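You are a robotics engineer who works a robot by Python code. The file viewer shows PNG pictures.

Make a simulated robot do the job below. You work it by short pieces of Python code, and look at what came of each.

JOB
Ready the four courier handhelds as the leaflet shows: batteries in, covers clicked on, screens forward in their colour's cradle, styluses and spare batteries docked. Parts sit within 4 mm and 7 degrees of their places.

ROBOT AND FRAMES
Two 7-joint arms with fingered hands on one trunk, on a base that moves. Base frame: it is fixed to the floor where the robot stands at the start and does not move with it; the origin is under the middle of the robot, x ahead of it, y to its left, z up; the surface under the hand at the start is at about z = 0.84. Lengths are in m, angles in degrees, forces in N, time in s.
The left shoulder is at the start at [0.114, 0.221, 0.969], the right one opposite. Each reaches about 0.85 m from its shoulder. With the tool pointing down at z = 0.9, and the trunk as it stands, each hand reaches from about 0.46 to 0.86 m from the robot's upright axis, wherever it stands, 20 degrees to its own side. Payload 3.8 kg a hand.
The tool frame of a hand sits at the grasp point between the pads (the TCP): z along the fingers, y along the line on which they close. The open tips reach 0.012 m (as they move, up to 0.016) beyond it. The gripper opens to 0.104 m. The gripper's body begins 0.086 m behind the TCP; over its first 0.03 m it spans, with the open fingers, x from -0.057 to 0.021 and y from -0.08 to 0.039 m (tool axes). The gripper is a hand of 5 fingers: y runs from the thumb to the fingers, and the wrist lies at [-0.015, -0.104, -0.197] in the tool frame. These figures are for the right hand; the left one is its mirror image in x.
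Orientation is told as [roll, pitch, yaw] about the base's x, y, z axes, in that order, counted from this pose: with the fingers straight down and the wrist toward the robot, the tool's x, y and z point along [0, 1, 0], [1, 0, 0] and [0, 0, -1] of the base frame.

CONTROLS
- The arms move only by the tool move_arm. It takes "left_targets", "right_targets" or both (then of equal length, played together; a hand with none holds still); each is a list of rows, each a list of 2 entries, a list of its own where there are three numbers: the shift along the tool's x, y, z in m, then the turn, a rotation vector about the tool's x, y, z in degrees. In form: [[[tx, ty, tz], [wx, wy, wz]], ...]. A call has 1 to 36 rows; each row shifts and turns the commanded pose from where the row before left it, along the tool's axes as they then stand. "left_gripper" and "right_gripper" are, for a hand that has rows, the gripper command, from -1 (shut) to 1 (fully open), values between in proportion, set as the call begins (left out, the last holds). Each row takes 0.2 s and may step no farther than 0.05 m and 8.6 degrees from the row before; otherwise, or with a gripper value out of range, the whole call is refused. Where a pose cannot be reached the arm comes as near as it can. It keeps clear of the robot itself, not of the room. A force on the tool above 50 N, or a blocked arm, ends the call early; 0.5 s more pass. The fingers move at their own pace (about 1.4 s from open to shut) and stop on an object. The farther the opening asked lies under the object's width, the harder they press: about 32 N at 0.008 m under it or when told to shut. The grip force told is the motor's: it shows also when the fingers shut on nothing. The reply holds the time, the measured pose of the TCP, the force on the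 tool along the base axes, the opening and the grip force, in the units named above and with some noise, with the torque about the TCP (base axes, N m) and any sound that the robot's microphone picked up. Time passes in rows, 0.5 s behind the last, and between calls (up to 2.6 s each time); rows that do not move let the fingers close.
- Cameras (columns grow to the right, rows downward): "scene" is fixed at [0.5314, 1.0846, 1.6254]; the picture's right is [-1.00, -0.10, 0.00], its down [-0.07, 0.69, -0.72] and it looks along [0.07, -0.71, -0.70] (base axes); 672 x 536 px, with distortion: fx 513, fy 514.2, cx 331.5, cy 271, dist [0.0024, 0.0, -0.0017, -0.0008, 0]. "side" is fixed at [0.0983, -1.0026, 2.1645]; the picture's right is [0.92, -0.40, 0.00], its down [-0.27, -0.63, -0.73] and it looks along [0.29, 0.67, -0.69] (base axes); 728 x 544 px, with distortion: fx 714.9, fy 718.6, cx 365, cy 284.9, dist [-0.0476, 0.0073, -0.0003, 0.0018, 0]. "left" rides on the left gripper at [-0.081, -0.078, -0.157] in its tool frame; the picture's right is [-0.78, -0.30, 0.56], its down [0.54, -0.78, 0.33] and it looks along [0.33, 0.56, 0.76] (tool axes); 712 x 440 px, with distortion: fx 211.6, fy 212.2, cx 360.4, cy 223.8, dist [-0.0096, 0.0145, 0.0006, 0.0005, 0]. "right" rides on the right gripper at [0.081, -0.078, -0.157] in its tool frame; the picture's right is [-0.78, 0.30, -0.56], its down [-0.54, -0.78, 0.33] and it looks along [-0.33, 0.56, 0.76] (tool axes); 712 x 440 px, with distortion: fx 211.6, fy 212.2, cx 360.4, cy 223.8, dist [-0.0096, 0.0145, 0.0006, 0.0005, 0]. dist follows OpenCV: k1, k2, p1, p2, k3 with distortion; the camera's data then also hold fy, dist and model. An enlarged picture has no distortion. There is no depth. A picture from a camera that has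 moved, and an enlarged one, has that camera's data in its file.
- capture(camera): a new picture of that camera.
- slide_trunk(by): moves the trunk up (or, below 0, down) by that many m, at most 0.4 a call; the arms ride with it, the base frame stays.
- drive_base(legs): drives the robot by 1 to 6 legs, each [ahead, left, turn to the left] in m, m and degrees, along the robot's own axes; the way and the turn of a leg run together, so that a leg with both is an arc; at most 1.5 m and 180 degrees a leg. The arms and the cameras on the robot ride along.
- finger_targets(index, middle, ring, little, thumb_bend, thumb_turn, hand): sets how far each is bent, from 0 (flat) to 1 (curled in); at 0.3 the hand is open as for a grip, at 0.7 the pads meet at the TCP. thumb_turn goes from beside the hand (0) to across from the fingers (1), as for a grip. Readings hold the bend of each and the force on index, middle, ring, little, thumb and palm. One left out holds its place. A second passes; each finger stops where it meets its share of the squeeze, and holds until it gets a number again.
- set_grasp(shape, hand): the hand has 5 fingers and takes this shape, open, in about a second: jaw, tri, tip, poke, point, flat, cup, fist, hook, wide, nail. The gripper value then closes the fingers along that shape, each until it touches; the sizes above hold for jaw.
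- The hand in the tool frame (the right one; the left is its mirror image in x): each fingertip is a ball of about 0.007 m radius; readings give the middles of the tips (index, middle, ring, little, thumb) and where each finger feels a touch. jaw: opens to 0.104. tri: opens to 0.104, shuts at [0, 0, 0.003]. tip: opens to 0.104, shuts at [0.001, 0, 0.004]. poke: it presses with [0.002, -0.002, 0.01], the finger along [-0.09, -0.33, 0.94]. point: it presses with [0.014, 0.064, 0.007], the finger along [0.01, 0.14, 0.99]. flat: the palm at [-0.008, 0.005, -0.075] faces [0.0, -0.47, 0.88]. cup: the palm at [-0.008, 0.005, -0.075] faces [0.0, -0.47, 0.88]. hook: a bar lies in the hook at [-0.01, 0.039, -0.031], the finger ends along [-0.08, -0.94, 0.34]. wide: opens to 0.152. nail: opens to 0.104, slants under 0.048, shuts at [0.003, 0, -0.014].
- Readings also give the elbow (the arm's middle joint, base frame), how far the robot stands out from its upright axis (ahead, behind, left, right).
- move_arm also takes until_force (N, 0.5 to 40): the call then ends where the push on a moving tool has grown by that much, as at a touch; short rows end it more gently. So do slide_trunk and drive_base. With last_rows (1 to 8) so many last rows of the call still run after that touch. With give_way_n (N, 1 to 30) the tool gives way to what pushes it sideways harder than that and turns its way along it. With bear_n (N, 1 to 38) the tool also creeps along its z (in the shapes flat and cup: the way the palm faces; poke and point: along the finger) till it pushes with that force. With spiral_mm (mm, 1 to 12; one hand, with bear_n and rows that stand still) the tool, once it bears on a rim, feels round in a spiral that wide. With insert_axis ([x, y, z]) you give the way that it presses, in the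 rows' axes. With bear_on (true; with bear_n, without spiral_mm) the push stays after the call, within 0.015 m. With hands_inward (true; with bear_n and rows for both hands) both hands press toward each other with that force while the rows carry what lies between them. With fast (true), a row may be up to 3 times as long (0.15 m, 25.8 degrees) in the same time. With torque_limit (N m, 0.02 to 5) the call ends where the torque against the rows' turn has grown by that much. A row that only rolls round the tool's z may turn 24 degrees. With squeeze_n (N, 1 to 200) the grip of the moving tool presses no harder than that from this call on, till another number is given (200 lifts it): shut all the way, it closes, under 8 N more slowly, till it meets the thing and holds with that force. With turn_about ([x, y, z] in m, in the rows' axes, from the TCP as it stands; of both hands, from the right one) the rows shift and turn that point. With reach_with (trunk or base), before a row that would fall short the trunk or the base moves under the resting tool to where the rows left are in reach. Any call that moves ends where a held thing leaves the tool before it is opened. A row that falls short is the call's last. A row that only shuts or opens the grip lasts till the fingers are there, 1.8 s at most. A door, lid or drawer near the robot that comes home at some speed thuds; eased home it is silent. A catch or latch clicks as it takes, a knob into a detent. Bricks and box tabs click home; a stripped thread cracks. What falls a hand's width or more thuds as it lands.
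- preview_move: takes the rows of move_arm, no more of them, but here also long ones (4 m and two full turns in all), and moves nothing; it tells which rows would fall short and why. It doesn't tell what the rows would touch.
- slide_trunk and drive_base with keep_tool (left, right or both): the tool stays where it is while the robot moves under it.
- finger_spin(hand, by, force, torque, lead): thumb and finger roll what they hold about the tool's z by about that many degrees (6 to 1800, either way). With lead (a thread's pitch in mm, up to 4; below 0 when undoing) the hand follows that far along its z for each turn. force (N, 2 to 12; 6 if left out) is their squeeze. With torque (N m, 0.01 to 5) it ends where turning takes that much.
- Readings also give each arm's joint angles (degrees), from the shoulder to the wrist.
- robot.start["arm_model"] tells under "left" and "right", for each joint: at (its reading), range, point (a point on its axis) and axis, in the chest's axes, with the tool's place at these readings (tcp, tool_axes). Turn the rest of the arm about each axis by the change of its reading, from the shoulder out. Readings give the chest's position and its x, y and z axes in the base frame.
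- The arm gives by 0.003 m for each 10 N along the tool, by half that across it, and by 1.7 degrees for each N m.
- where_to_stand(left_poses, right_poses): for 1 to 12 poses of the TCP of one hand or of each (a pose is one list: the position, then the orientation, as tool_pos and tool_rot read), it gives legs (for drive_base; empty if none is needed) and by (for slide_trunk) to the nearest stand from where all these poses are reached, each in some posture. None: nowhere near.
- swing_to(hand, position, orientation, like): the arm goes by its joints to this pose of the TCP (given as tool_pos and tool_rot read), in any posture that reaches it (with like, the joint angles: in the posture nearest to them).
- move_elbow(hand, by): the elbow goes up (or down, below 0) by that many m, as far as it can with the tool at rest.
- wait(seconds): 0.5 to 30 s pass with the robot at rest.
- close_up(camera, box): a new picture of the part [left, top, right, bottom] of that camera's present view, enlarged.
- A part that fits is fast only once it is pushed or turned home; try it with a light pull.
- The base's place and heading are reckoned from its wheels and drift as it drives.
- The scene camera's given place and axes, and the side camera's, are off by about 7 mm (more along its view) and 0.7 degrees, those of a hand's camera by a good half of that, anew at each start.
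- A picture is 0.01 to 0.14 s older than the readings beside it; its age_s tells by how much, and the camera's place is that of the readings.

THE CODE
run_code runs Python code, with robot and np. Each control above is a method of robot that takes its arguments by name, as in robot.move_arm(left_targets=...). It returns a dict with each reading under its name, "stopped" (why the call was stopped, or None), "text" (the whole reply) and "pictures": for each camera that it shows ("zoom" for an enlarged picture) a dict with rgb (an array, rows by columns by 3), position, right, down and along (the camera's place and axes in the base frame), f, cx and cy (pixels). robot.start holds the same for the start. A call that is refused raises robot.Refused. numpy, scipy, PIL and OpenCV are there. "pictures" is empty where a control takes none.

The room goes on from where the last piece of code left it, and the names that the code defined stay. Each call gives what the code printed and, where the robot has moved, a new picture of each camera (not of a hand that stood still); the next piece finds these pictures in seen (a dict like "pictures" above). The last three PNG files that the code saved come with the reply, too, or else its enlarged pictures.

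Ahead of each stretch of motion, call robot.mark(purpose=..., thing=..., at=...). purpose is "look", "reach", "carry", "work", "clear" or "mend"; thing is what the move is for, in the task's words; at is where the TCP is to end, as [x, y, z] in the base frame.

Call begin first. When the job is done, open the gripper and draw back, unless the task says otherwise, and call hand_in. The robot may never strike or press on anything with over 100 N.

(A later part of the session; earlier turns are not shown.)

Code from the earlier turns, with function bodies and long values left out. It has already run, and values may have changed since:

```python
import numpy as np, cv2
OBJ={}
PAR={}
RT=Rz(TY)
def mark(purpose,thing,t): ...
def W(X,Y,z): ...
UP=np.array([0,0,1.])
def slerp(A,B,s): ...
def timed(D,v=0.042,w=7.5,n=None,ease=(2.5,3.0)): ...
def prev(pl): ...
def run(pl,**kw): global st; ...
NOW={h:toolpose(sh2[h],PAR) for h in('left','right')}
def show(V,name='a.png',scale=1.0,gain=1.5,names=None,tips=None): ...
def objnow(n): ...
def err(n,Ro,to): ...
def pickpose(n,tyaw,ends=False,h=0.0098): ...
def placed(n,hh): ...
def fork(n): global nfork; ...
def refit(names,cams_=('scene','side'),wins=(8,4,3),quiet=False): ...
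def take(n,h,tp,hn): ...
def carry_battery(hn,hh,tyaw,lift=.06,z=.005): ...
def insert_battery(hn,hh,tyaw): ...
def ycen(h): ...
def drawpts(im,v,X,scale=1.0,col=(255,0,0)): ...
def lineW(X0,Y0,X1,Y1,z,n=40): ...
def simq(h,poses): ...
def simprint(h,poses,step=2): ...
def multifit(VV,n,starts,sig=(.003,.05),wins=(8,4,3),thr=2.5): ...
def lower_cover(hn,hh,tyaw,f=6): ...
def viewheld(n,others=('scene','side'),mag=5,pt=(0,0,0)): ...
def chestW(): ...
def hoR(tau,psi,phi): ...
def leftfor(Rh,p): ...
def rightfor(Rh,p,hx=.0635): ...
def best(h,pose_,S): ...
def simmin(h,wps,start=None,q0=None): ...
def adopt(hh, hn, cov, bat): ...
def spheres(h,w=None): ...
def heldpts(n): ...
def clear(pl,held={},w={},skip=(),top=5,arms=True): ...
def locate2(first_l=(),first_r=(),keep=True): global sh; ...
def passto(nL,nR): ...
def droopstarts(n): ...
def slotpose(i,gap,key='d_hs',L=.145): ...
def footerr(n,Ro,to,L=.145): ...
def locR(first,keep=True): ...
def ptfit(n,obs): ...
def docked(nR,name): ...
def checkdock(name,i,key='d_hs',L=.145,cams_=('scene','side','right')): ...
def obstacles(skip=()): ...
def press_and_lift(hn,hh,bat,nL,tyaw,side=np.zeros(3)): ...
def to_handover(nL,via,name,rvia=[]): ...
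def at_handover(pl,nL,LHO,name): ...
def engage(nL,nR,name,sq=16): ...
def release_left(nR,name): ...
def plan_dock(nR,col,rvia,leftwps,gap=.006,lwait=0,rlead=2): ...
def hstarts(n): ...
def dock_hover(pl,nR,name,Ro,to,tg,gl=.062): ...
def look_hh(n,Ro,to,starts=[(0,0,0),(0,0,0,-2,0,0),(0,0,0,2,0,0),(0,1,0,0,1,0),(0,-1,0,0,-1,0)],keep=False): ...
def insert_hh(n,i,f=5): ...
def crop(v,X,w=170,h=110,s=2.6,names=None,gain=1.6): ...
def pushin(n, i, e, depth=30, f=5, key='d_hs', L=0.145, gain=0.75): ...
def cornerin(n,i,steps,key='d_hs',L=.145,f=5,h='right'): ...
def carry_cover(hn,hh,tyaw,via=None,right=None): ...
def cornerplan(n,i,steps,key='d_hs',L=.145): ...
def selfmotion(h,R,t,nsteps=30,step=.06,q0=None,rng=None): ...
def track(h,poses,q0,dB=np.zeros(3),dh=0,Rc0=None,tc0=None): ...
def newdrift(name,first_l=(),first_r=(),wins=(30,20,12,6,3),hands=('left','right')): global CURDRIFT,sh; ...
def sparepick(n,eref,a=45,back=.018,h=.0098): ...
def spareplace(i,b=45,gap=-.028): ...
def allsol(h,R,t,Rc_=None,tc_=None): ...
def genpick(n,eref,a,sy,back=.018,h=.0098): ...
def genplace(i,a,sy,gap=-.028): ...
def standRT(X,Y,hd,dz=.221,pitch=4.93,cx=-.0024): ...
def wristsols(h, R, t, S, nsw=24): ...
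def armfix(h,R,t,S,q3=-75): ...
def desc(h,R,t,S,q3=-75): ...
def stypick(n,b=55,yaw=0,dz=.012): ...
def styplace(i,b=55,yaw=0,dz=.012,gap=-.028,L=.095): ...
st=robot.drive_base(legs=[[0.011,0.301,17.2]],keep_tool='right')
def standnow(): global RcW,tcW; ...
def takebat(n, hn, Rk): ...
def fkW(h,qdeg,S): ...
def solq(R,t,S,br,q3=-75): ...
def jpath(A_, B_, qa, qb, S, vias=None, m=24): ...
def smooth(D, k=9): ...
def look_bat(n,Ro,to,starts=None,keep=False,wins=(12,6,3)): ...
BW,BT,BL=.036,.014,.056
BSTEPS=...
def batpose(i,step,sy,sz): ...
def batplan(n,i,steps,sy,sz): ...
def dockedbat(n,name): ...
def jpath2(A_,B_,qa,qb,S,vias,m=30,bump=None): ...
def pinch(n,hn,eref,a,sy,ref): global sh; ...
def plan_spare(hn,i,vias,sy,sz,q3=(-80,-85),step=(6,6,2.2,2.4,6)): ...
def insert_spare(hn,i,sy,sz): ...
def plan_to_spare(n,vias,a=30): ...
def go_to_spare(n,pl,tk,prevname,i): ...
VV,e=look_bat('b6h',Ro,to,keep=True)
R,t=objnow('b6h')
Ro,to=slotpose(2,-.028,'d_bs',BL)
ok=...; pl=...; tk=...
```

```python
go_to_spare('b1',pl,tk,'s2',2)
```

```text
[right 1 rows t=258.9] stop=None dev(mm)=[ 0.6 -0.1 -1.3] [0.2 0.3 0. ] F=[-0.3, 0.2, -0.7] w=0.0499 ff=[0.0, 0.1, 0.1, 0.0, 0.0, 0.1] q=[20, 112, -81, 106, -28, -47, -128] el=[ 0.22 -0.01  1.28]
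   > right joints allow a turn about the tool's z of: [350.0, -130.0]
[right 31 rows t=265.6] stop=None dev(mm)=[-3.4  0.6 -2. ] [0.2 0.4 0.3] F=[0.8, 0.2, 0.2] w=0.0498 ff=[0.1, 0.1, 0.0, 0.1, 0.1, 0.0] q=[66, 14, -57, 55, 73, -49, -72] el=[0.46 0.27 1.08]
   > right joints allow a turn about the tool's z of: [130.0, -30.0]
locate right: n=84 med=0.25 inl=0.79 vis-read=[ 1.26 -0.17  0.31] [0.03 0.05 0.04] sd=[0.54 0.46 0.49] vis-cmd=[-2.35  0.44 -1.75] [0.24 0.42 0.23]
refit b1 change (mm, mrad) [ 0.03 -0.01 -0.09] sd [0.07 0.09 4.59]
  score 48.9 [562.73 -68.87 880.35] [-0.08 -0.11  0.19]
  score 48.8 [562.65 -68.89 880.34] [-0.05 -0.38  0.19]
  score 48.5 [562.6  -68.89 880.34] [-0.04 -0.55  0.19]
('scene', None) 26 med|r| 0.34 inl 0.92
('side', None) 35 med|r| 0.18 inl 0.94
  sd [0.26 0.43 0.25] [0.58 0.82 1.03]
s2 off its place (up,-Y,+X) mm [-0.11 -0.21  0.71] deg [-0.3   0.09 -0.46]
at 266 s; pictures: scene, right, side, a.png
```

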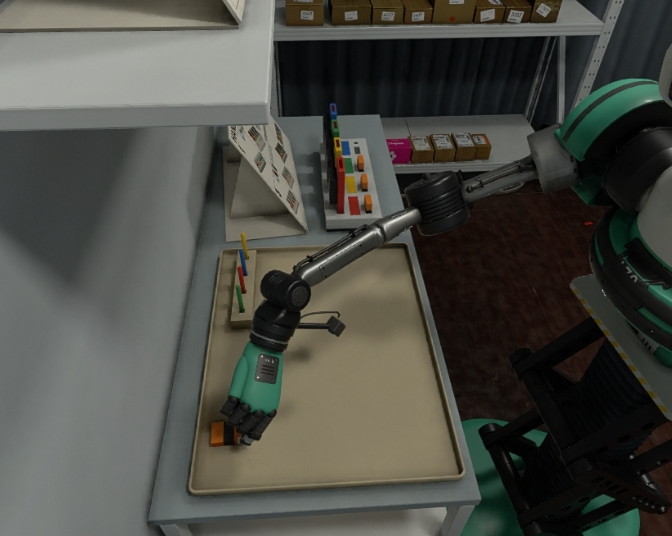

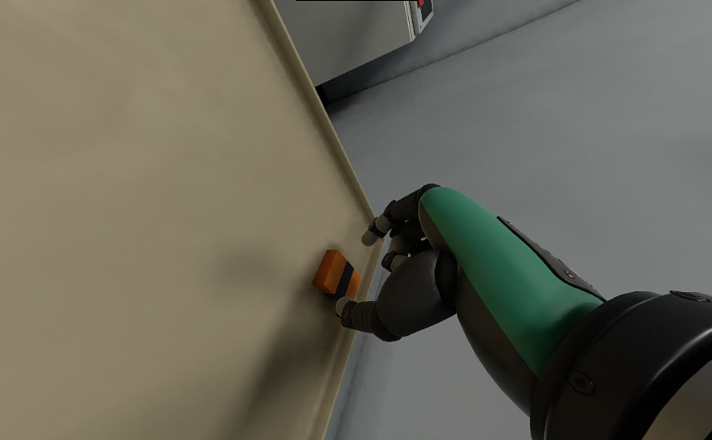

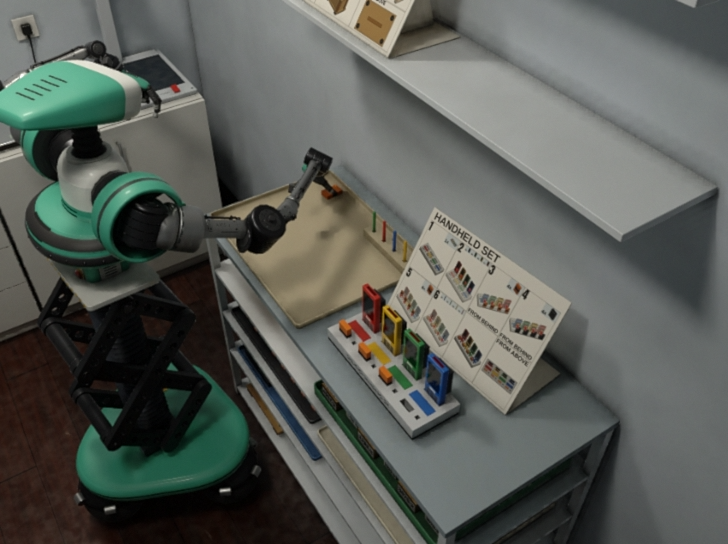

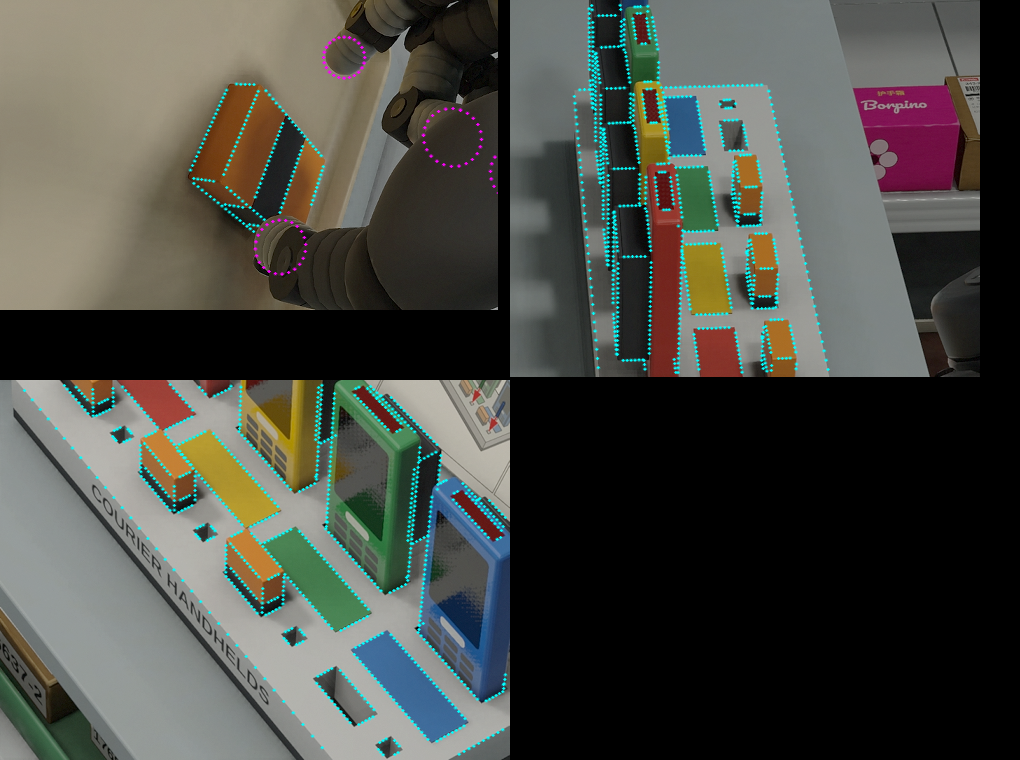

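```python
ok=pinch('b1','b1h',0,30,1,'sg')
if ok: pl,Ro,to=plan_spare('b1h',3,[(.18,W(.66,.29,.955)),(.42,W(.525,.0,.985)),(.7,W(.515,-.19,.985))],1,-1,q3=(-65,-85))
```

```text
[right 6 rows t=267.0] stop=None dev(mm)=[-1.4  1.2 -0.1] [-0.3 -0.2  0.2] F=[-1.2, 0.6, -0.7] w=0.0498 ff=[0.1, 0.0, 0.0, 0.0, 0.0, 0.1] q=[64, 12, -57, 49, 74, -47, -77] el=[0.46 0.28 1.07]
   > right joints allow a turn about the tool's z of: [110.0, -20.0]
locate right: n=71 med=0.28 inl=0.73 vis-read=[ 1.73 -0.85  0.42] [-0.01  0.04 -0.01] sd=[0.61 0.53 0.42] vis-cmd=[ 0.18 -0.15 -0.03] [-0.16 -0.1   0.26]
tips in battery [[ 17.2 -31.9   2. ]
 [ 17.9  33.1   2.7]]
[right 1 rows t=268.7] stop=None dev(mm)=[-1.5  1.2  0.1] [-0.1 -0.1 -0.1] F=[-0.4, -0.7, -0.5] w=0.031 ff=[9.5, 0.0, 0.0, 0.0, 9.5, 0.0] q=[64, 12, -57, 49, 74, -47, -77] el=[0.46 0.28 1.07]
   > right joints allow a turn about the tool's z of: [110.0, -20.0]
[[0.0005, 0.0216, 0.0034], [-0.0083, -0.004, -0.0529], [-0.0242, -0.0076, -0.0617], [-0.0357, -0.0071, -0.0667], [-0.0002, -0.0239, 0.0032]]
  score 90.0 [-13.71   0.09  14.18] [ 1.08  0.05 -0.6 ]
  score 89.4 [-13.72   0.1   14.17] [ 1.13  0.04 -0.55]
  score 89.1 [-13.66   0.09  14.29] [ 0.43 -0.14 -0.41]
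('right', 's178r') 64 med|r| 0.62 inl 0.70
('scene', None) 41 med|r| 0.23 inl 0.95
('side', None) 26 med|r| 0.52 inl 0.92
  sd [0.08 0.08 0.12] [0.47 0.27 0.25]
[ 70.  16. -65.  53.  80. -46. -72.] [  25.  115.  -85.   92.  -46.  -33. -101.]
max j4 143.83090865537952
clearance: r/dock held 6mm@30; r/table held 12mm@0; r/rimF held 21mm@0; r/Rd held 26mm@16; r/s2 held 31mm@23; r/s0 hand1 36mm@16; r/s1 held 42mm@20
0 [ 65  12 -57  50  74 -48 -76] err 0.0000 mg 35 el [0.46 0.26 1.07] wr [0.73 0.44 1.05]
4 [ 57  43 -58  95  67 -50 -76] err 0.0000 mg 49 el [0.41 0.11 1.07] wr [0.64 0.35 1.09]
8 [ 50  75 -56 124  59 -47 -79] err 0.0000 mg 20 el [0.31 0.   1.14] wr [0.53 0.25 1.12]
12 [ 44 106 -60 140  45 -41 -77] err 0.0000 mg 4 el [ 0.21 -0.02  1.26] wr [0.44 0.18 1.13]
16 [ 42 127 -70 143  29 -40 -81] err 0.0000 mg 1 el [0.15 0.01 1.33] wr [0.38 0.11 1.12]
20 [ 35 130 -78 129  10 -39 -92] err 0.0000 mg 15 el [0.15 0.02 1.35] wr [0.36 0.01 1.1 ]
24 [ 30 123 -83 109 -16 -35 -98] err 0.0000 mg 24 el [ 0.18 -0.    1.32] wr [ 0.36 -0.08  1.06]
28 [  24  115  -84   93  -43  -33 -100] err 0.0000 mg 32 el [ 0.2  -0.01  1.3 ] wr [ 0.35 -0.14  1.03]
32 [ 20 112 -83  89 -46 -35 -99] err 0.0000 mg 35 el [ 0.22 -0.02  1.28] wr [ 0.35 -0.15  1.01]
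33 right hand would fall short: row 15 (row 15: joint 4 at its end (1 is at the shoulder); short by 0.01 m and 2.0 degrees; another posture of the arm reaches the last pose; with reach_with the robot looks for a place from which the rows are in reach)
at 269 s; pictures: scene, right, side, a.png
```

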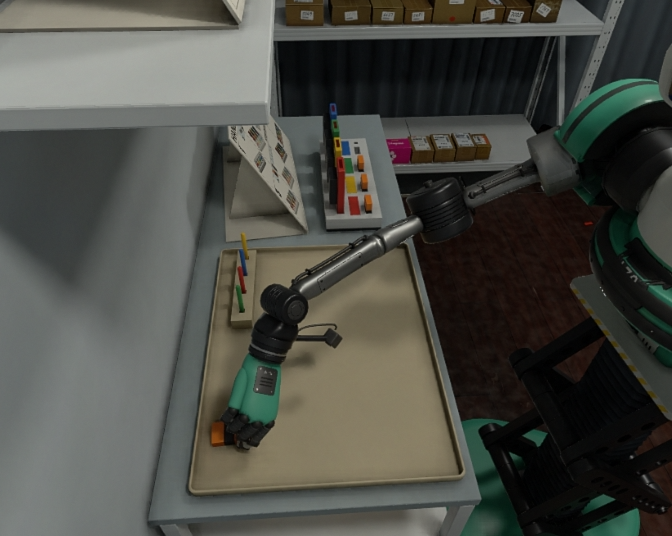

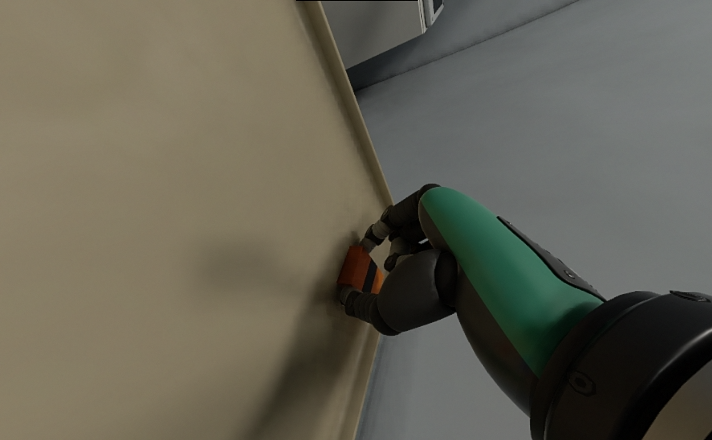

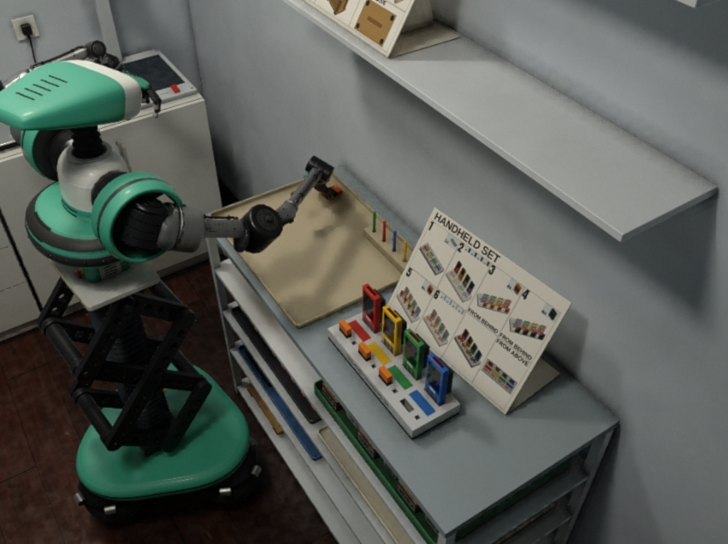

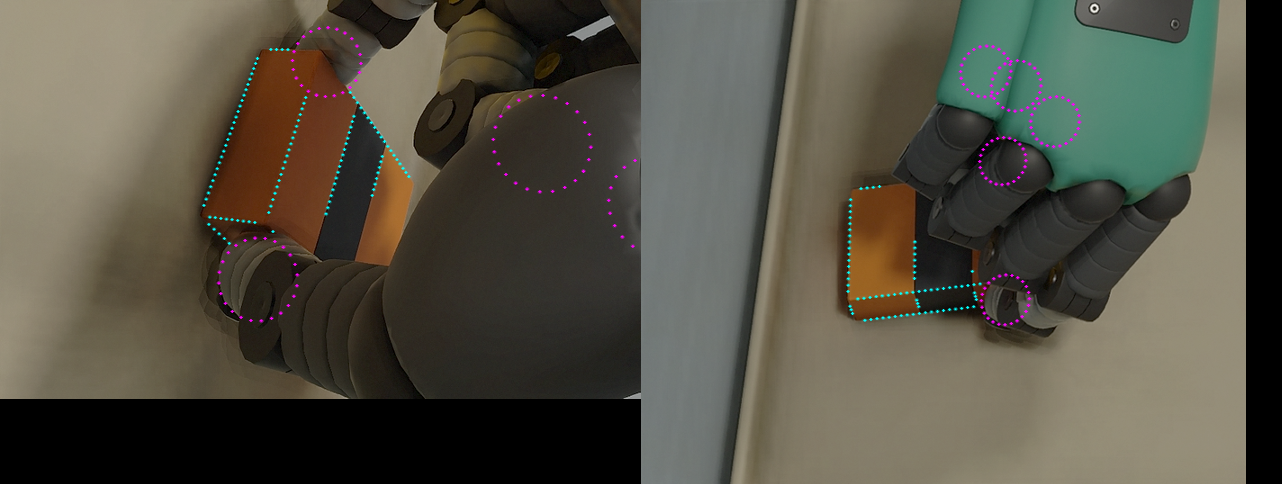

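```python
pl,Ro,to=plan_spare('b1h',3,[(.11,W(.665,.29,.95)),(.28,W(.525,.0,.98)),(.6,W(.515,-.19,.985))],1,-1,q3=(-65,-85))
if len(pl['right'])<=36 and prev(pl).startswith('every'):
    print(np.round([p[1]@RT for p in pl['right'][::2]],3)); ready=True
else: ready=False
print(ready)
```

```text
[ 70.  16. -65.  53.  80. -46. -72.] [  25.  115.  -85.   92.  -46.  -33. -101.]
max j4 140.48179292156422
clearance: r/dock held 6mm@33; r/table held 12mm@0; r/Rd held 16mm@16; r/rimF held 21mm@0; r/s2 held 34mm@24; r/s0 hand1 35mm@16; r/Gd held 37mm@26
0 [ 65  12 -57  50  74 -48 -76] err 0.0000 mg 35 el [0.46 0.26 1.07] wr [0.73 0.44 1.05]
4 [ 57  42 -56  92  70 -51 -74] err 0.0000 mg 52 el [0.41 0.12 1.07] wr [0.65 0.34 1.09]
8 [ 49  73 -54 120  66 -48 -76] err 0.0000 mg 24 el [0.32 0.01 1.13] wr [0.55 0.25 1.12]
12 [ 44 103 -56 136  59 -42 -74] err 0.0000 mg 8 el [ 0.22 -0.02  1.25] wr [0.46 0.17 1.14]
16 [ 43 124 -65 140  47 -40 -76] err 0.0000 mg 4 el [0.15 0.   1.32] wr [0.4  0.11 1.14]
20 [ 38 130 -75 131  30 -42 -86] err 0.0000 mg 13 el [0.15 0.01 1.34] wr [0.38 0.03 1.11]
24 [ 33 124 -80 115   3 -38 -94] err 0.0000 mg 23 el [0.17 0.   1.33] wr [ 0.37 -0.05  1.07]
28 [ 28 119 -83 102 -24 -35 -98] err 0.0000 mg 28 el [ 0.19 -0.01  1.31] wr [ 0.36 -0.11  1.04]
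32 [ 22 113 -84  90 -46 -34 -99] err 0.0000 mg 34 el [ 0.21 -0.01  1.29] wr [ 0.35 -0.15  1.02]
35 [ 19 112 -82  89 -46 -36 -98] err 0.0000 mg 35 el [ 0.22 -0.02  1.28] wr [ 0.35 -0.15  1.01]
36 every row is in reach
[[ 0.81   0.554  0.869]
 [ 0.785  0.509  0.903]
 [ 0.748  0.442  0.918]
 [ 0.711  0.375  0.933]
 [ 0.675  0.308  0.946]
 [ 0.639  0.24   0.958]
 [ 0.603  0.171  0.967]
 [ 0.569  0.102  0.974]
 [ 0.538  0.031  0.978]
 [ 0.511 -0.042  0.982]
 [ 0.497 -0.113  0.985]
 [ 0.503 -0.164  0.986]
 [ 0.517 -0.194  0.984]
 [ 0.527 -0.214  0.979]
 [ 0.532 -0.229  0.971]
 [ 0.534 -0.242  0.962]
 [ 0.535 -0.249  0.943]
 [ 0.535 -0.249  0.935]]
True
at 269 s; pictures: scene, side
```

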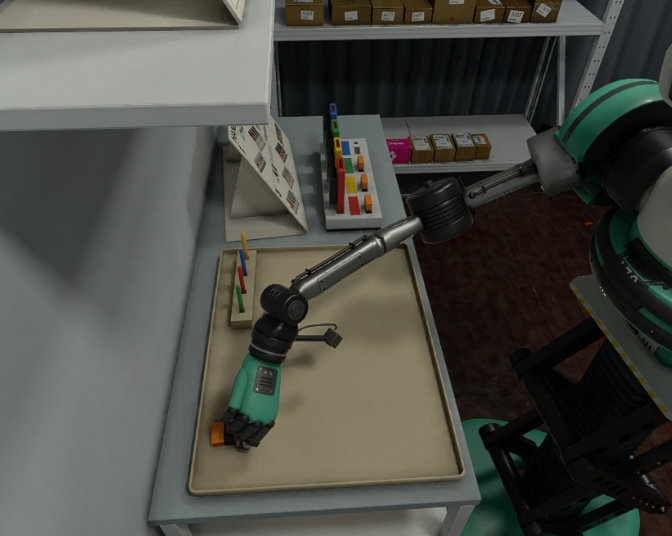

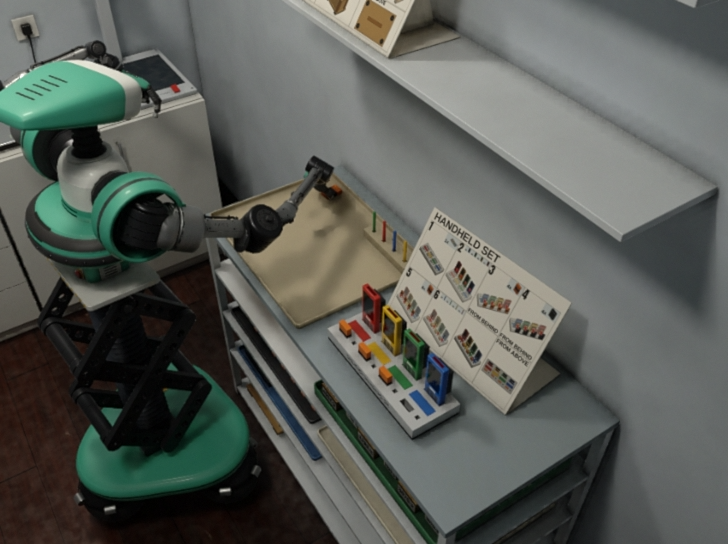

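```python
pl,Ro,to=plan_spare('b1h',3,[(.105,W(.66,.29,.95)),(.19,W(.562,.115,.968)),(.265,W(.515,-.01,.978)),(.6,W(.515,-.19,.985))],1,-1,q3=(-65,-85))
def densify(P,k=4): return [(slerp(a[0],b[0],s),a[1]+s*(b[1]-a[1])) for a,b in zip(P,P[1:]) for s in np.arange(k)/k]
clear({'right':densify(pl['right'])},held={'right':'b1h'},top=6,arms=False)
if len(pl['right'])<=36 and prev(pl).startswith('every'):
    mark('carry','spare battery',pl['right'][-1][1]-.034*UP); run(pl); print(st['right_fingertips'])
    VV,e=look_bat('b1h',Ro,to,keep=True); show(VV,scale=.7,gain=1.5,names=['b1h','dock'])
```

```text
[ 70.  16. -65.  53.  80. -46. -72.] [  25.  115.  -85.   92.  -46.  -33. -101.]
max j4 141.22783106637772
clearance: r/dock held 6mm@33; r/table held 12mm@0; r/rimF held 21mm@0; r/Rd held 27mm@16; r/s2 held 29mm@29; r/s0 hand1 33mm@16; r/Gd held 36mm@26
0 [ 65  13 -57  50  74 -48 -76] err 0.0000 mg 36 el [0.46 0.26 1.07] wr [0.73 0.44 1.05]
4 [ 57  43 -56  93  70 -51 -74] err 0.0000 mg 51 el [0.41 0.11 1.07] wr [0.65 0.34 1.09]
8 [ 49  74 -54 121  66 -48 -76] err 0.0000 mg 23 el [0.32 0.01 1.14] wr [0.54 0.24 1.12]
12 [ 44 106 -57 138  60 -41 -74] err 0.0000 mg 6 el [ 0.21 -0.02  1.26] wr [0.45 0.17 1.14]
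16 [ 43 126 -66 140  49 -41 -76] err 0.0000 mg 4 el [0.15 0.   1.33] wr [0.4  0.11 1.14]
20 [ 38 130 -75 129  32 -42 -86] err 0.0000 mg 15 el [0.15 0.01 1.34] wr [0.38 0.02 1.12]
24 [ 33 124 -80 116   4 -38 -94] err 0.0000 mg 23 el [0.17 0.   1.33] wr [ 0.37 -0.04  1.07]
28 [ 28 119 -83 104 -24 -35 -98] err 0.0000 mg 28 el [ 0.19 -0.01  1.31] wr [ 0.36 -0.1   1.05]
32 [  22  113  -84   90  -46  -34 -100] err 0.0000 mg 34 el [ 0.21 -0.01  1.29] wr [ 0.35 -0.15  1.02]
35 [ 19 112 -83  89 -46 -36 -98] err 0.0000 mg 35 el [ 0.22 -0.02  1.28] wr [ 0.35 -0.15  1.01]
36 every row is in reach
clearance: r/dock held 6mm@132; r/table held 12mm@0; r/rimF held 21mm@0; r/Rd held 24mm@62; r/s2 held 29mm@115; r/s0 hand1 33mm@64
[right 36 rows t=276.1] stop=None dev(mm)=[-5.6 -0.2  1.5] [-0.   0.  -0.3] F=[0.0, 0.5, -0.7] w=0.0306 ff=[9.7, 0.0, 0.0, 0.0, 9.5, 0.0] q=[31, 113, -90, 91, -46, -33, -104] el=[ 0.2  -0.01  1.28]
   > right joints allow a turn about the tool's z of: [120.0, -100.0]
[[0.0005, 0.0216, 0.0034], [-0.0078, -0.0034, -0.0589], [-0.0255, -0.004, -0.0649], [-0.0366, -0.0055, -0.0711], [0.0018, -0.0237, 0.003]]
locate right: n=809 med=0.39 inl=0.88 vis-read=[0.84 1.24 0.16] [-0.    0.01 -0.03] sd=[0.07 0.05 0.07] vis-cmd=[ 0.83  1.11 -0.07] [-0.11  0.02 -0.08]
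  score 99.3 [-13.38   0.05  15.02] [-0.33  0.48 -0.62]
  score 99.2 [-13.38   0.05  15.02] [-0.34  0.47 -0.62]
  score 99.2 [-13.37   0.05  15.01] [-0.34  0.52 -0.63]
('right', 's180r') 50 med|r| 0.33 inl 1.00
('scene', None) 38 med|r| 0.31 inl 0.92
('side', None) 35 med|r| 0.42 inl 1.00
  sd [0.14 0.14 0.16] [0.34 0.26 0.36]
foot-target (up, -Y, +X) mm [ 1.6  -1.69 -3.26] deg [-1.74  0.41 -0.19]
at 276 s; pictures: scene, right, side, a.png
```

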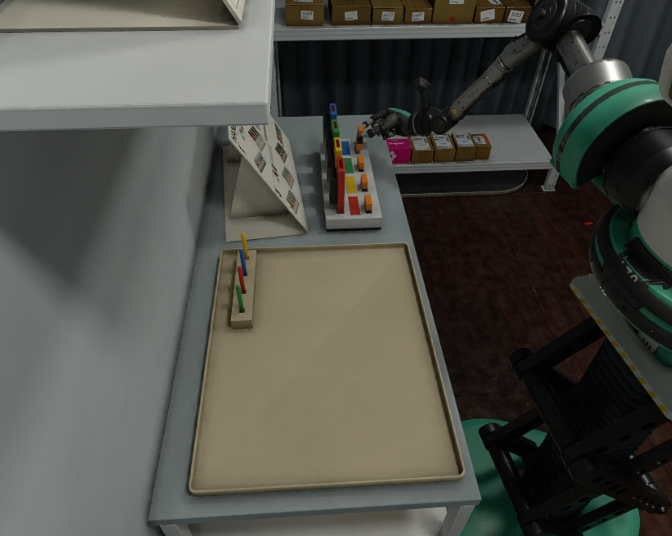

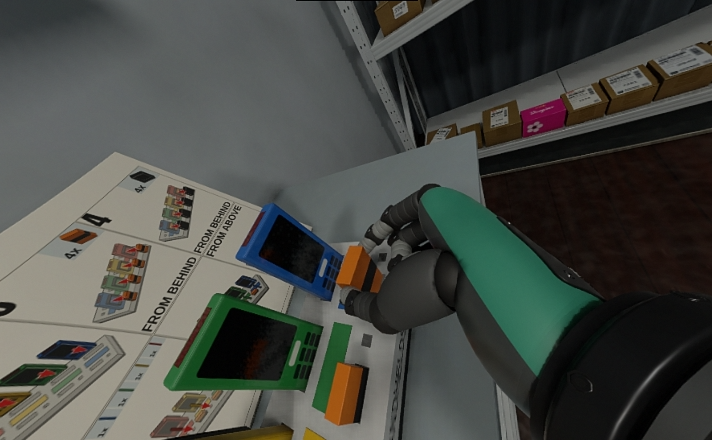

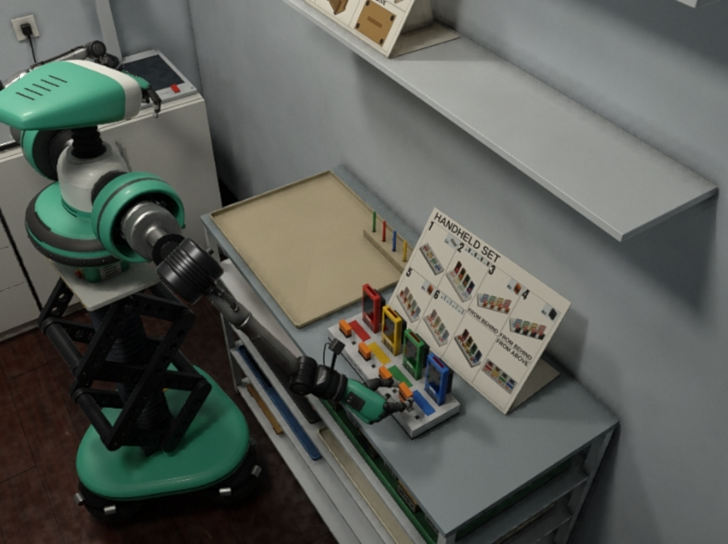

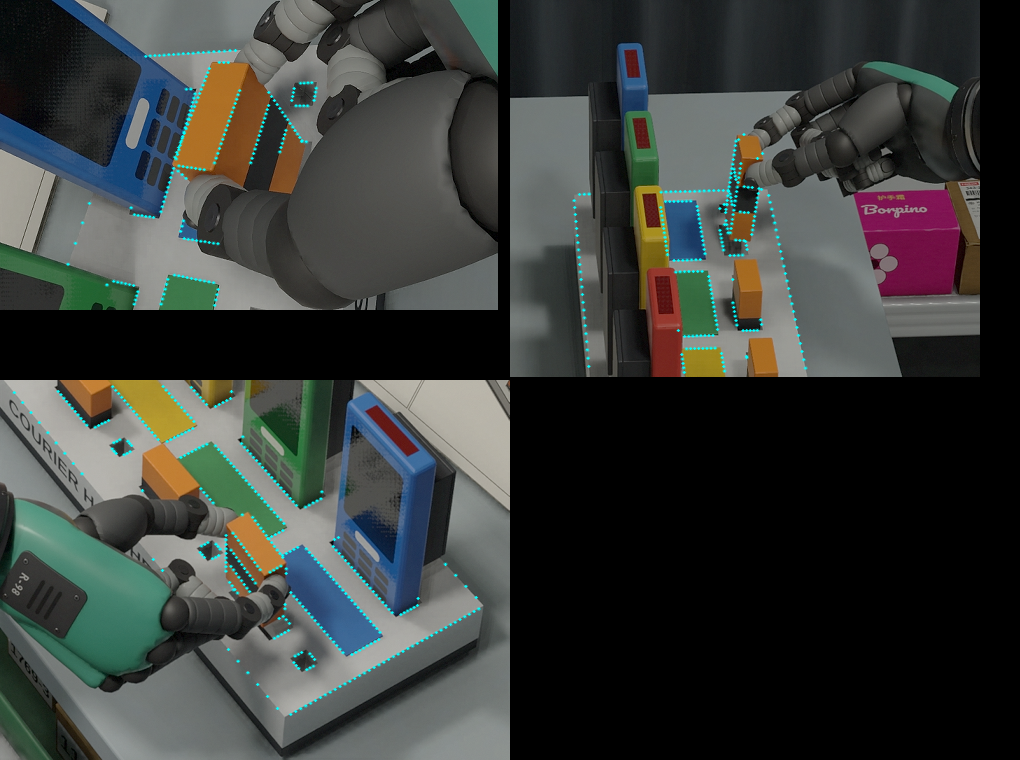

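```python
P=batplan('b1h',3,[(6,6,2.2,2.4,4.2)]+BSTEPS[1:],1,-1); p=prev({'right':P}).split('\n')[0]; print(p)
run({'right':P},until_force=5)
Ro,to=slotpose(3,-.028,'d_bs',BL); print(st['right_fingertips'])
VV,e=look_bat('b1h',Ro,to); show(VV[1:],scale=.9,gain=1.5,names=['b1h','dock'])
s=open('/workdir/fit.py').read(); i=s.find('def model'); print(s[i:i+3500] if i>=0 else 'no model in file')
for k in PAR:
    if k.startswith('d_'): print(k,PAR[k])
print(OBJ['sr'],PAR['sr'],OBJ['hold'],PAR['hold'])
```

```text
every row is in reach
[right 14 rows t=279.2] stop=None dev(mm)=[-0.1  0.3  1.6] [ 0.2 -0.3  0.1] F=[-0.2, 0.7, 0.6] w=0.0307 ff=[9.5, 0.0, 0.0, 0.0, 9.8, 0.1] q=[27, 107, -87, 87, -41, -34, -116] el=[ 0.22 -0.01  1.26]
   > right joints allow a turn about the tool's z of: [120.0, -90.0]
[[0.0005, 0.0216, 0.0034], [-0.0078, -0.0034, -0.0589], [-0.0255, -0.004, -0.0649], [-0.0366, -0.0055, -0.0711], [0.0018, -0.0237, 0.003]]
locate right: n=696 med=0.46 inl=0.79 vis-read=[ 0.38 -0.17 -0.28] [-0.13 -0.01  0.  ] sd=[0.05 0.04 0.08] vis-cmd=[ 0.44 -0.81 -0.6 ] [-0.09  0.01 -0.15]
  score 66.3 [-12.98   0.13  14.92] [-0.68  0.78 -1.17]
  score 66.2 [-13.01   0.13  14.91] [-0.67  0.68 -1.15]
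  score 65.9 [-13.04   0.13  14.9 ] [-0.65  0.58 -1.14]
('right', 's182r') 41 med|r| 0.19 inl 1.00
('scene', None) 19 med|r| 0.20 inl 0.89
('side', None) 22 med|r| 0.47 inl 0.91
  sd [0.2  0.24 0.24] [0.5  0.57 0.6 ]
foot-target (up, -Y, +X) mm [0.42 0.86 0.8 ] deg [-0.43  0.62 -0.5 ]
            E+=rect_edges((L/2+.0003,0,0),P['d_win'][0],P['d_win'][1],(1,0,0))
            E+=box_edges((fx,0,T/2+cz+ct/2),(cl,cw,ct),0.0004); B+=[((fx,0,T/2+cz+ct/2),(cl,cw,ct))]
    elif tp=='dock':
        W,L,H,pt=P['d_dock']; E=box_edges((0,0,-H/2),(W,L,H),0.0,bottom=False,vert=False); B=[((0,0,-H/2),(W,L,H))]
        for i in range(4):
            y=(1.5-i)*pt
            for k in('d_hs','d_lab','d_bs','d_ss'):
                a=P[k]; E+=rect_edges((a[0],y+a[1],0.0002 if k=='d_lab' else 0),a[2],a[3])
    elif tp=='hold':
        W,L,H,pt,hs=P['d_hold']; E=box_edges((0,0,-H/2),(W,L,H),0.0,bottom=False,vert=False); B=[((0,0,-H/2),(W,L,H))]
        for i in range(4): E+=rect_edges((0,(1.5-i)*pt,0),hs,hs)
    elif tp=='sty':
        r,L=P['d_sty']; E=[np.r_[0,0,-L,0,0,-0.004,1,0,0,0,1,0,r,2],np.r_[0,0,-L,0,0,-0.004,1,0,0,0,1,0,-r,2]]; B=[((0,0,-L/2),(1.4*r,1.4*r,L))]
    return np.array(E),B
DIMS=dict(bat=['d_bat'],cov=['d_cov'],hh=['d_hh','d_fr'],hhc=['d_hh','d_fr','d_cov','d_covz','d_win'],dock=['d_dock','d_hs','d_lab','d_bs','d_ss'],hold=['d_hold'],sty=['d_sty'])
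    t,d=rays(v,uv); return t+d*((z-t[2])/d[:,2])[:
d_bat [0.056  0.036  0.0141 0.017 ]
d_cov [0.0684 0.0484 0.0177]
d_hh [0.1449 0.058  0.0163 0.0035]
d_fr [0.0139 0.0612 0.0412 0.011  0.0018]
d_covz [-0.0003]
d_dock [0.1301 0.3565 0.03   0.0861]
d_hs [0.0301 0.0001 0.0173 0.0594]
d_lab [-0.0039 -0.      0.0242  0.0725]
d_bs [-0.036   0.0131  0.0153  0.0374]
d_ss [-0.036  -0.026   0.0103  0.0103]
d_hold [0.04   0.2    0.025  0.05   0.0106]
d_sty [0.0043 0.06  ]
d_win [0.036  0.0082]
{'tp': 'sty', 'mode': 'free', 'R0': array([[1., 0., 0.],
       [0., 1., 0.],
       [0., 0., 1.]])} [ 0.7692  0.3884  0.9373 -0.0002 -0.0011  0.    ] {'tp': 'hold', 'mode': 'level'} [0.7733 0.3637 0.8703 0.164 ]
at 279 s; pictures: scene, right, side, a.png
```

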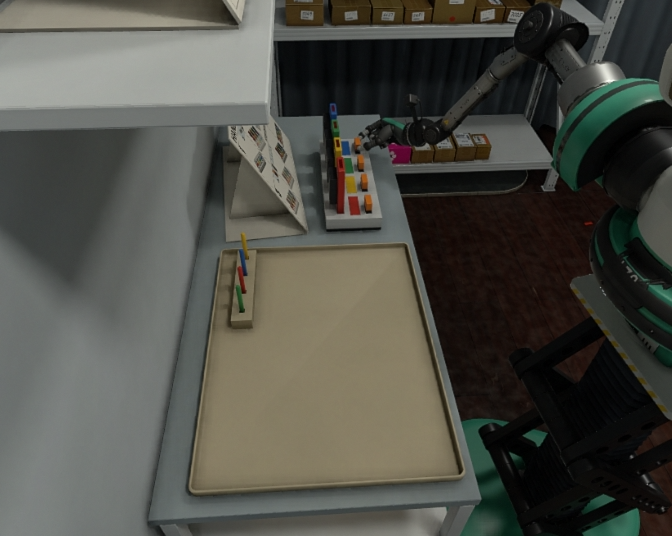

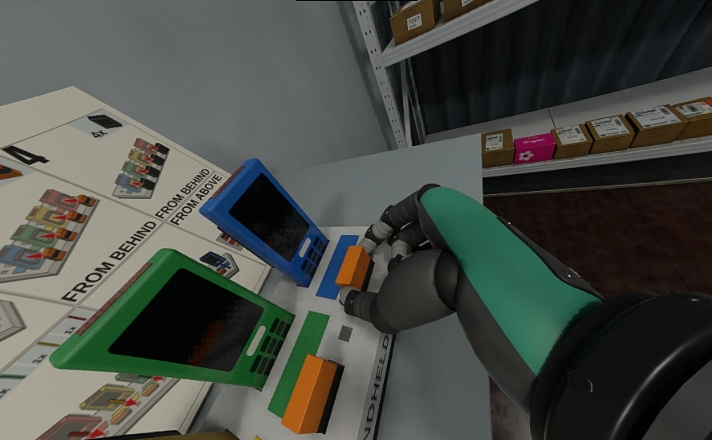

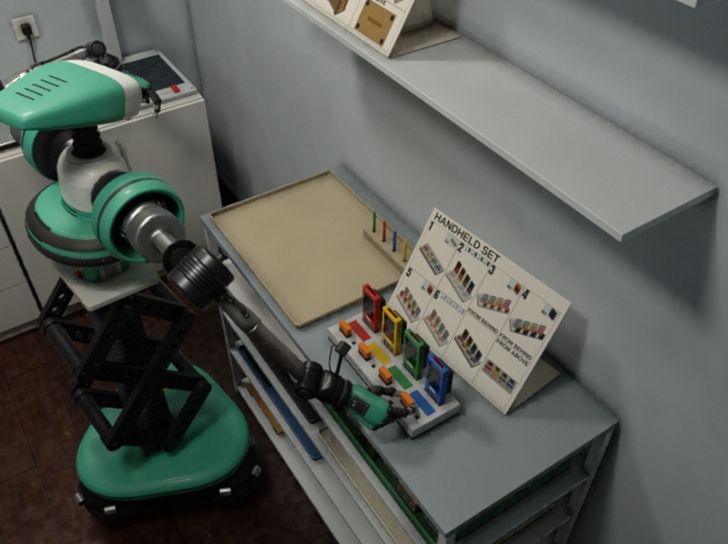

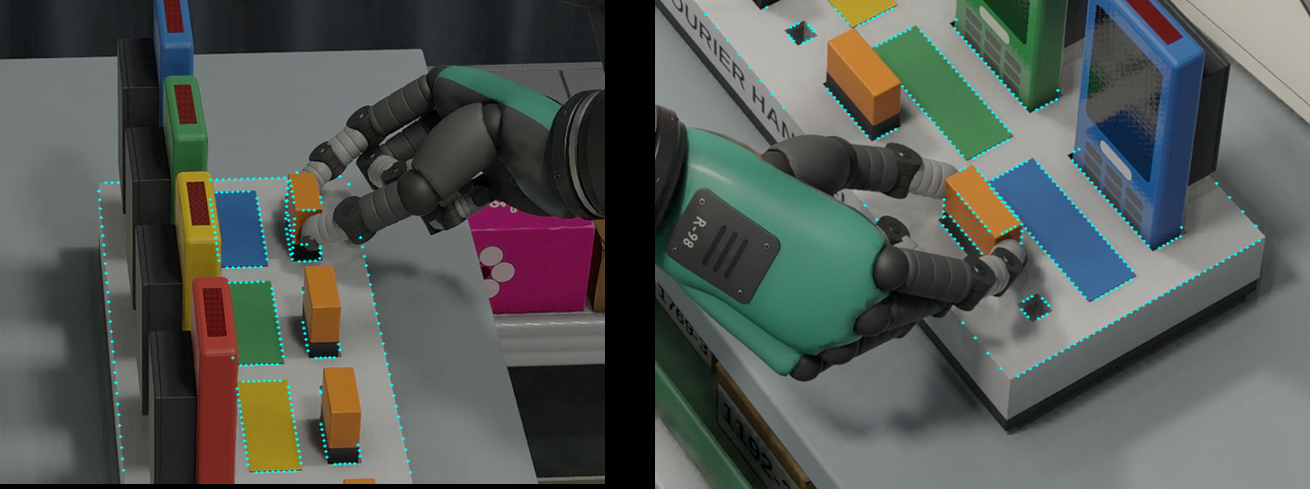

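```python
dockedbat('b1h','s3'); S2=standnow()
def dB(R,t,q3=-75):
    r=armfix('right',R,t,S2,q3)
    if r is None: return '--'
    w=solq(R,t,S2,'B',q3); return f"({w[3]:.0f}|{w[4]:.0f},{w[5]:.0f},{w[6]:.0f})"
for b in(0,20,40,55):
    print('b',b)
    for yaw in(0,30,60,90,120): print('   pick yaw',yaw,[dB(*stypick(n,b,yaw)) for n in('sy','sg')])
    for yaw in(-20,0,20,40): print('   place yaw',yaw,[dB(*styplace(i,b,yaw)) for i in(0,3)])
```

```text
b 0
   pick yaw 0 ['(25|40,-93,102)', '--']
   pick yaw 30 ['(59|41,-85,87)', '(53|37,-93,96)']
   pick yaw 60 ['(71|47,-68,63)', '(70|40,-78,75)']
   pick yaw 90 ['(70|66,-52,25)', '(74|52,-60,44)']
   pick yaw 120 ['(55|98,-52,-28)', '(67|79,-51,-2)']
   place yaw -20 ['(106|60,-105,132)', '(51|57,-79,91)']
   place yaw 0 ['(114|55,-93,118)', '(62|62,-66,78)']
   place yaw 20 ['(119|52,-77,103)', '(67|71,-50,60)']
   place yaw 40 ['(122|52,-59,87)', '(65|91,-37,30)']
b 20
   pick yaw 0 ['(66|36,-91,128)', '(57|32,-100,135)']
   pick yaw 30 ['(79|39,-71,106)', '(78|33,-83,115)']
   pick yaw 60 ['(78|57,-48,69)', '(83|43,-61,87)']
   pick yaw 90 ['(61|97,-44,8)', '(73|73,-45,39)']
   pick yaw 120 ['--', '(47|109,-56,-20)']
   place yaw -20 ['(121|49,-92,152)', '(74|59,-59,117)']
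   place yaw 0 ['(126|44,-73,138)', '(76|68,-39,98)']
   place yaw 20 ['(126|42,-50,125)', '(70|101,-23,56)']
   place yaw 40 ['(122|46,-26,107)', '(57|153,-28,-9)']
b 40
   pick yaw 0 ['(83|22,-84,149)', '(76|18,-96,153)']
   pick yaw 30 ['(90|28,-53,128)', '(91|20,-70,136)']
   pick yaw 60 ['(79|70,-25,70)', '(88|39,-39,102)']
   pick yaw 90 ['(46|132,-47,-14)', '(67|107,-33,18)']
   pick yaw 120 ['--', '--']
   place yaw -20 ['(130|30,-84,177)', '(87|40,-39,158)']
   place yaw 0 ['(132|18,-58,174)', '(82|21,-12,172)']
   place yaw 20 ['(128|-5,-33,-175)', '(69|-121,-18,-53)']
   place yaw 40 ['(118|-62,-20,-130)', '(42|-151,-44,-39)']
b 55
   pick yaw 0 ['(88|8,-80,165)', '(82|3,-93,166)']
   pick yaw 30 ['(93|8,-42,153)', '(95|4,-62,154)']
   pick yaw 60 ['(76|107,-9,42)', '(88|25,-22,124)']
   pick yaw 90 ['(23|153,-60,-26)', '(60|141,-33,-6)']
   pick yaw 120 ['--', '--']
   place yaw -20 ['(132|12,-85,-162)', '(90|10,-38,-158)']
   place yaw 0 ['(133|-7,-61,-155)', '(82|-42,-26,-109)']
   place yaw 20 ['(126|-39,-46,-132)', '(64|-94,-37,-64)']
   place yaw 40 ['(113|-78,-43,-104)', '(14|-143,-63,-34)']
at 279 s; pictures: none, as the robot has not moved
```

```python
PAR['d_sty'][1]=.091
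SB,PY,QY=10,60,10
def plan_to_sty(n,vias,br='B',A_=None,pre=.030):
    S=standnow(); R0_,t0_=NOW['right']; Rk,tk=stypick(n,SB,PY); B_=(Rk,tk+pre*UP); A_=A_ or (R0_,t0_+W(-.012,0,.038))
    qa=solq(*A_,S,br,st['right_joint angles'][2]); qb=solq(*B_,S,'A',-80)
    J,Qs=jpath2(A_,B_,qa,qb,S,vias); print(np.round(qa),np.round(qb),'max j4',Qs[:,3].max())
    D_=smooth([NOW['right']]+J,k=6); pl={'right':timed(D_,v=.04,w=8.0)+[B_]}
    clear(pl,w={'right':.05 if br=='B' else .026},top=8); simprint('right',pl['right'],2); p=prev(pl).split('\n')[0]; print(len(pl['right']),p); return pl,tk,p.startswith('every')
pl,tk,ok=plan_to_sty('sb',[(.25,W(.535,-.19,1.02)),(.5,W(.60,-.05,1.075)),(.8,W(.76,.16,1.03))])
print(np.round([p[1]@RT for p in pl['right'][::2]],3))
```

```text
[  28.  114.  -87.   93.  -41.  -33. -115.] [  82.   55.  -80.   79. -128.   64. -108.] max j4 113.18854934969418
clearance: r/s3 hand6 7mm@0; r/dock hand0 22mm@0; r/sb hand0 26mm@19; r/s2 hand6 28mm@0; r/leaflet hand2 34mm@14; r/sr hand6 34mm@19; r/sy hand0 36mm@18; r/table hand11 37mm@0
0 [  26  110  -86   89  -41  -35 -115] err 0.0000 mg 37 el [ 0.21 -0.02  1.27] wr [ 0.35 -0.14  1.  ]
2 [  25  122  -83   97  -52  -26 -108] err 0.0000 mg 25 el [0.19 0.   1.33] wr [ 0.34 -0.15  1.08]
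4 [ 33 132 -80 104 -75 -15 -95] err 0.0000 mg 15 el [0.15 0.02 1.36] wr [ 0.35 -0.13  1.14]
6 [ 36 135 -75 110 -94 -12 -80] err 0.0000 mg 12 el [0.14 0.03 1.36] wr [ 0.37 -0.1   1.17]
8 [  31  134  -65  113 -102  -11  -75] err 0.0000 mg 13 el [0.16 0.03 1.37] wr [ 0.41 -0.06  1.18]
10 [  21  131  -51  113 -107   -8  -72] err 0.0000 mg 16 el [0.2  0.03 1.38] wr [ 0.46 -0.02  1.19]
12 [   3  132  -33  109 -109   -6  -69] err 0.0000 mg 15 el [0.26 0.04 1.38] wr [0.52 0.03 1.19]
14 [ -17  140  -16  102 -109   -5  -65] err 0.0000 mg 7 el [0.33 0.09 1.39] wr [0.59 0.08 1.19]
16 [-35 143   4  91 -82  13 -95] err 0.0000 mg 4 el [0.39 0.12 1.36] wr [0.66 0.16 1.18]
18 [-49 144  19  80 -90  30 -93] err 0.0000 mg 3 el [0.43 0.13 1.32] wr [0.7  0.21 1.15]
20 [-53 142  26  79 -94  35 -93] err 0.0000 mg 5 el [0.43 0.13 1.31] wr [0.71 0.22 1.15]
21 every row is in reach
[[ 0.534 -0.246  0.912]
 [ 0.527 -0.227  0.974]
 [ 0.54  -0.175  1.03 ]
 [ 0.567 -0.11   1.062]
 [ 0.605 -0.043  1.075]
 [ 0.648  0.022  1.073]
 [ 0.695  0.084  1.062]
 [ 0.743  0.142  1.04 ]
 [ 0.791  0.188  1.   ]
 [ 0.818  0.206  0.964]
 [ 0.822  0.208  0.959]]
at 279 s; pictures: scene, side
```

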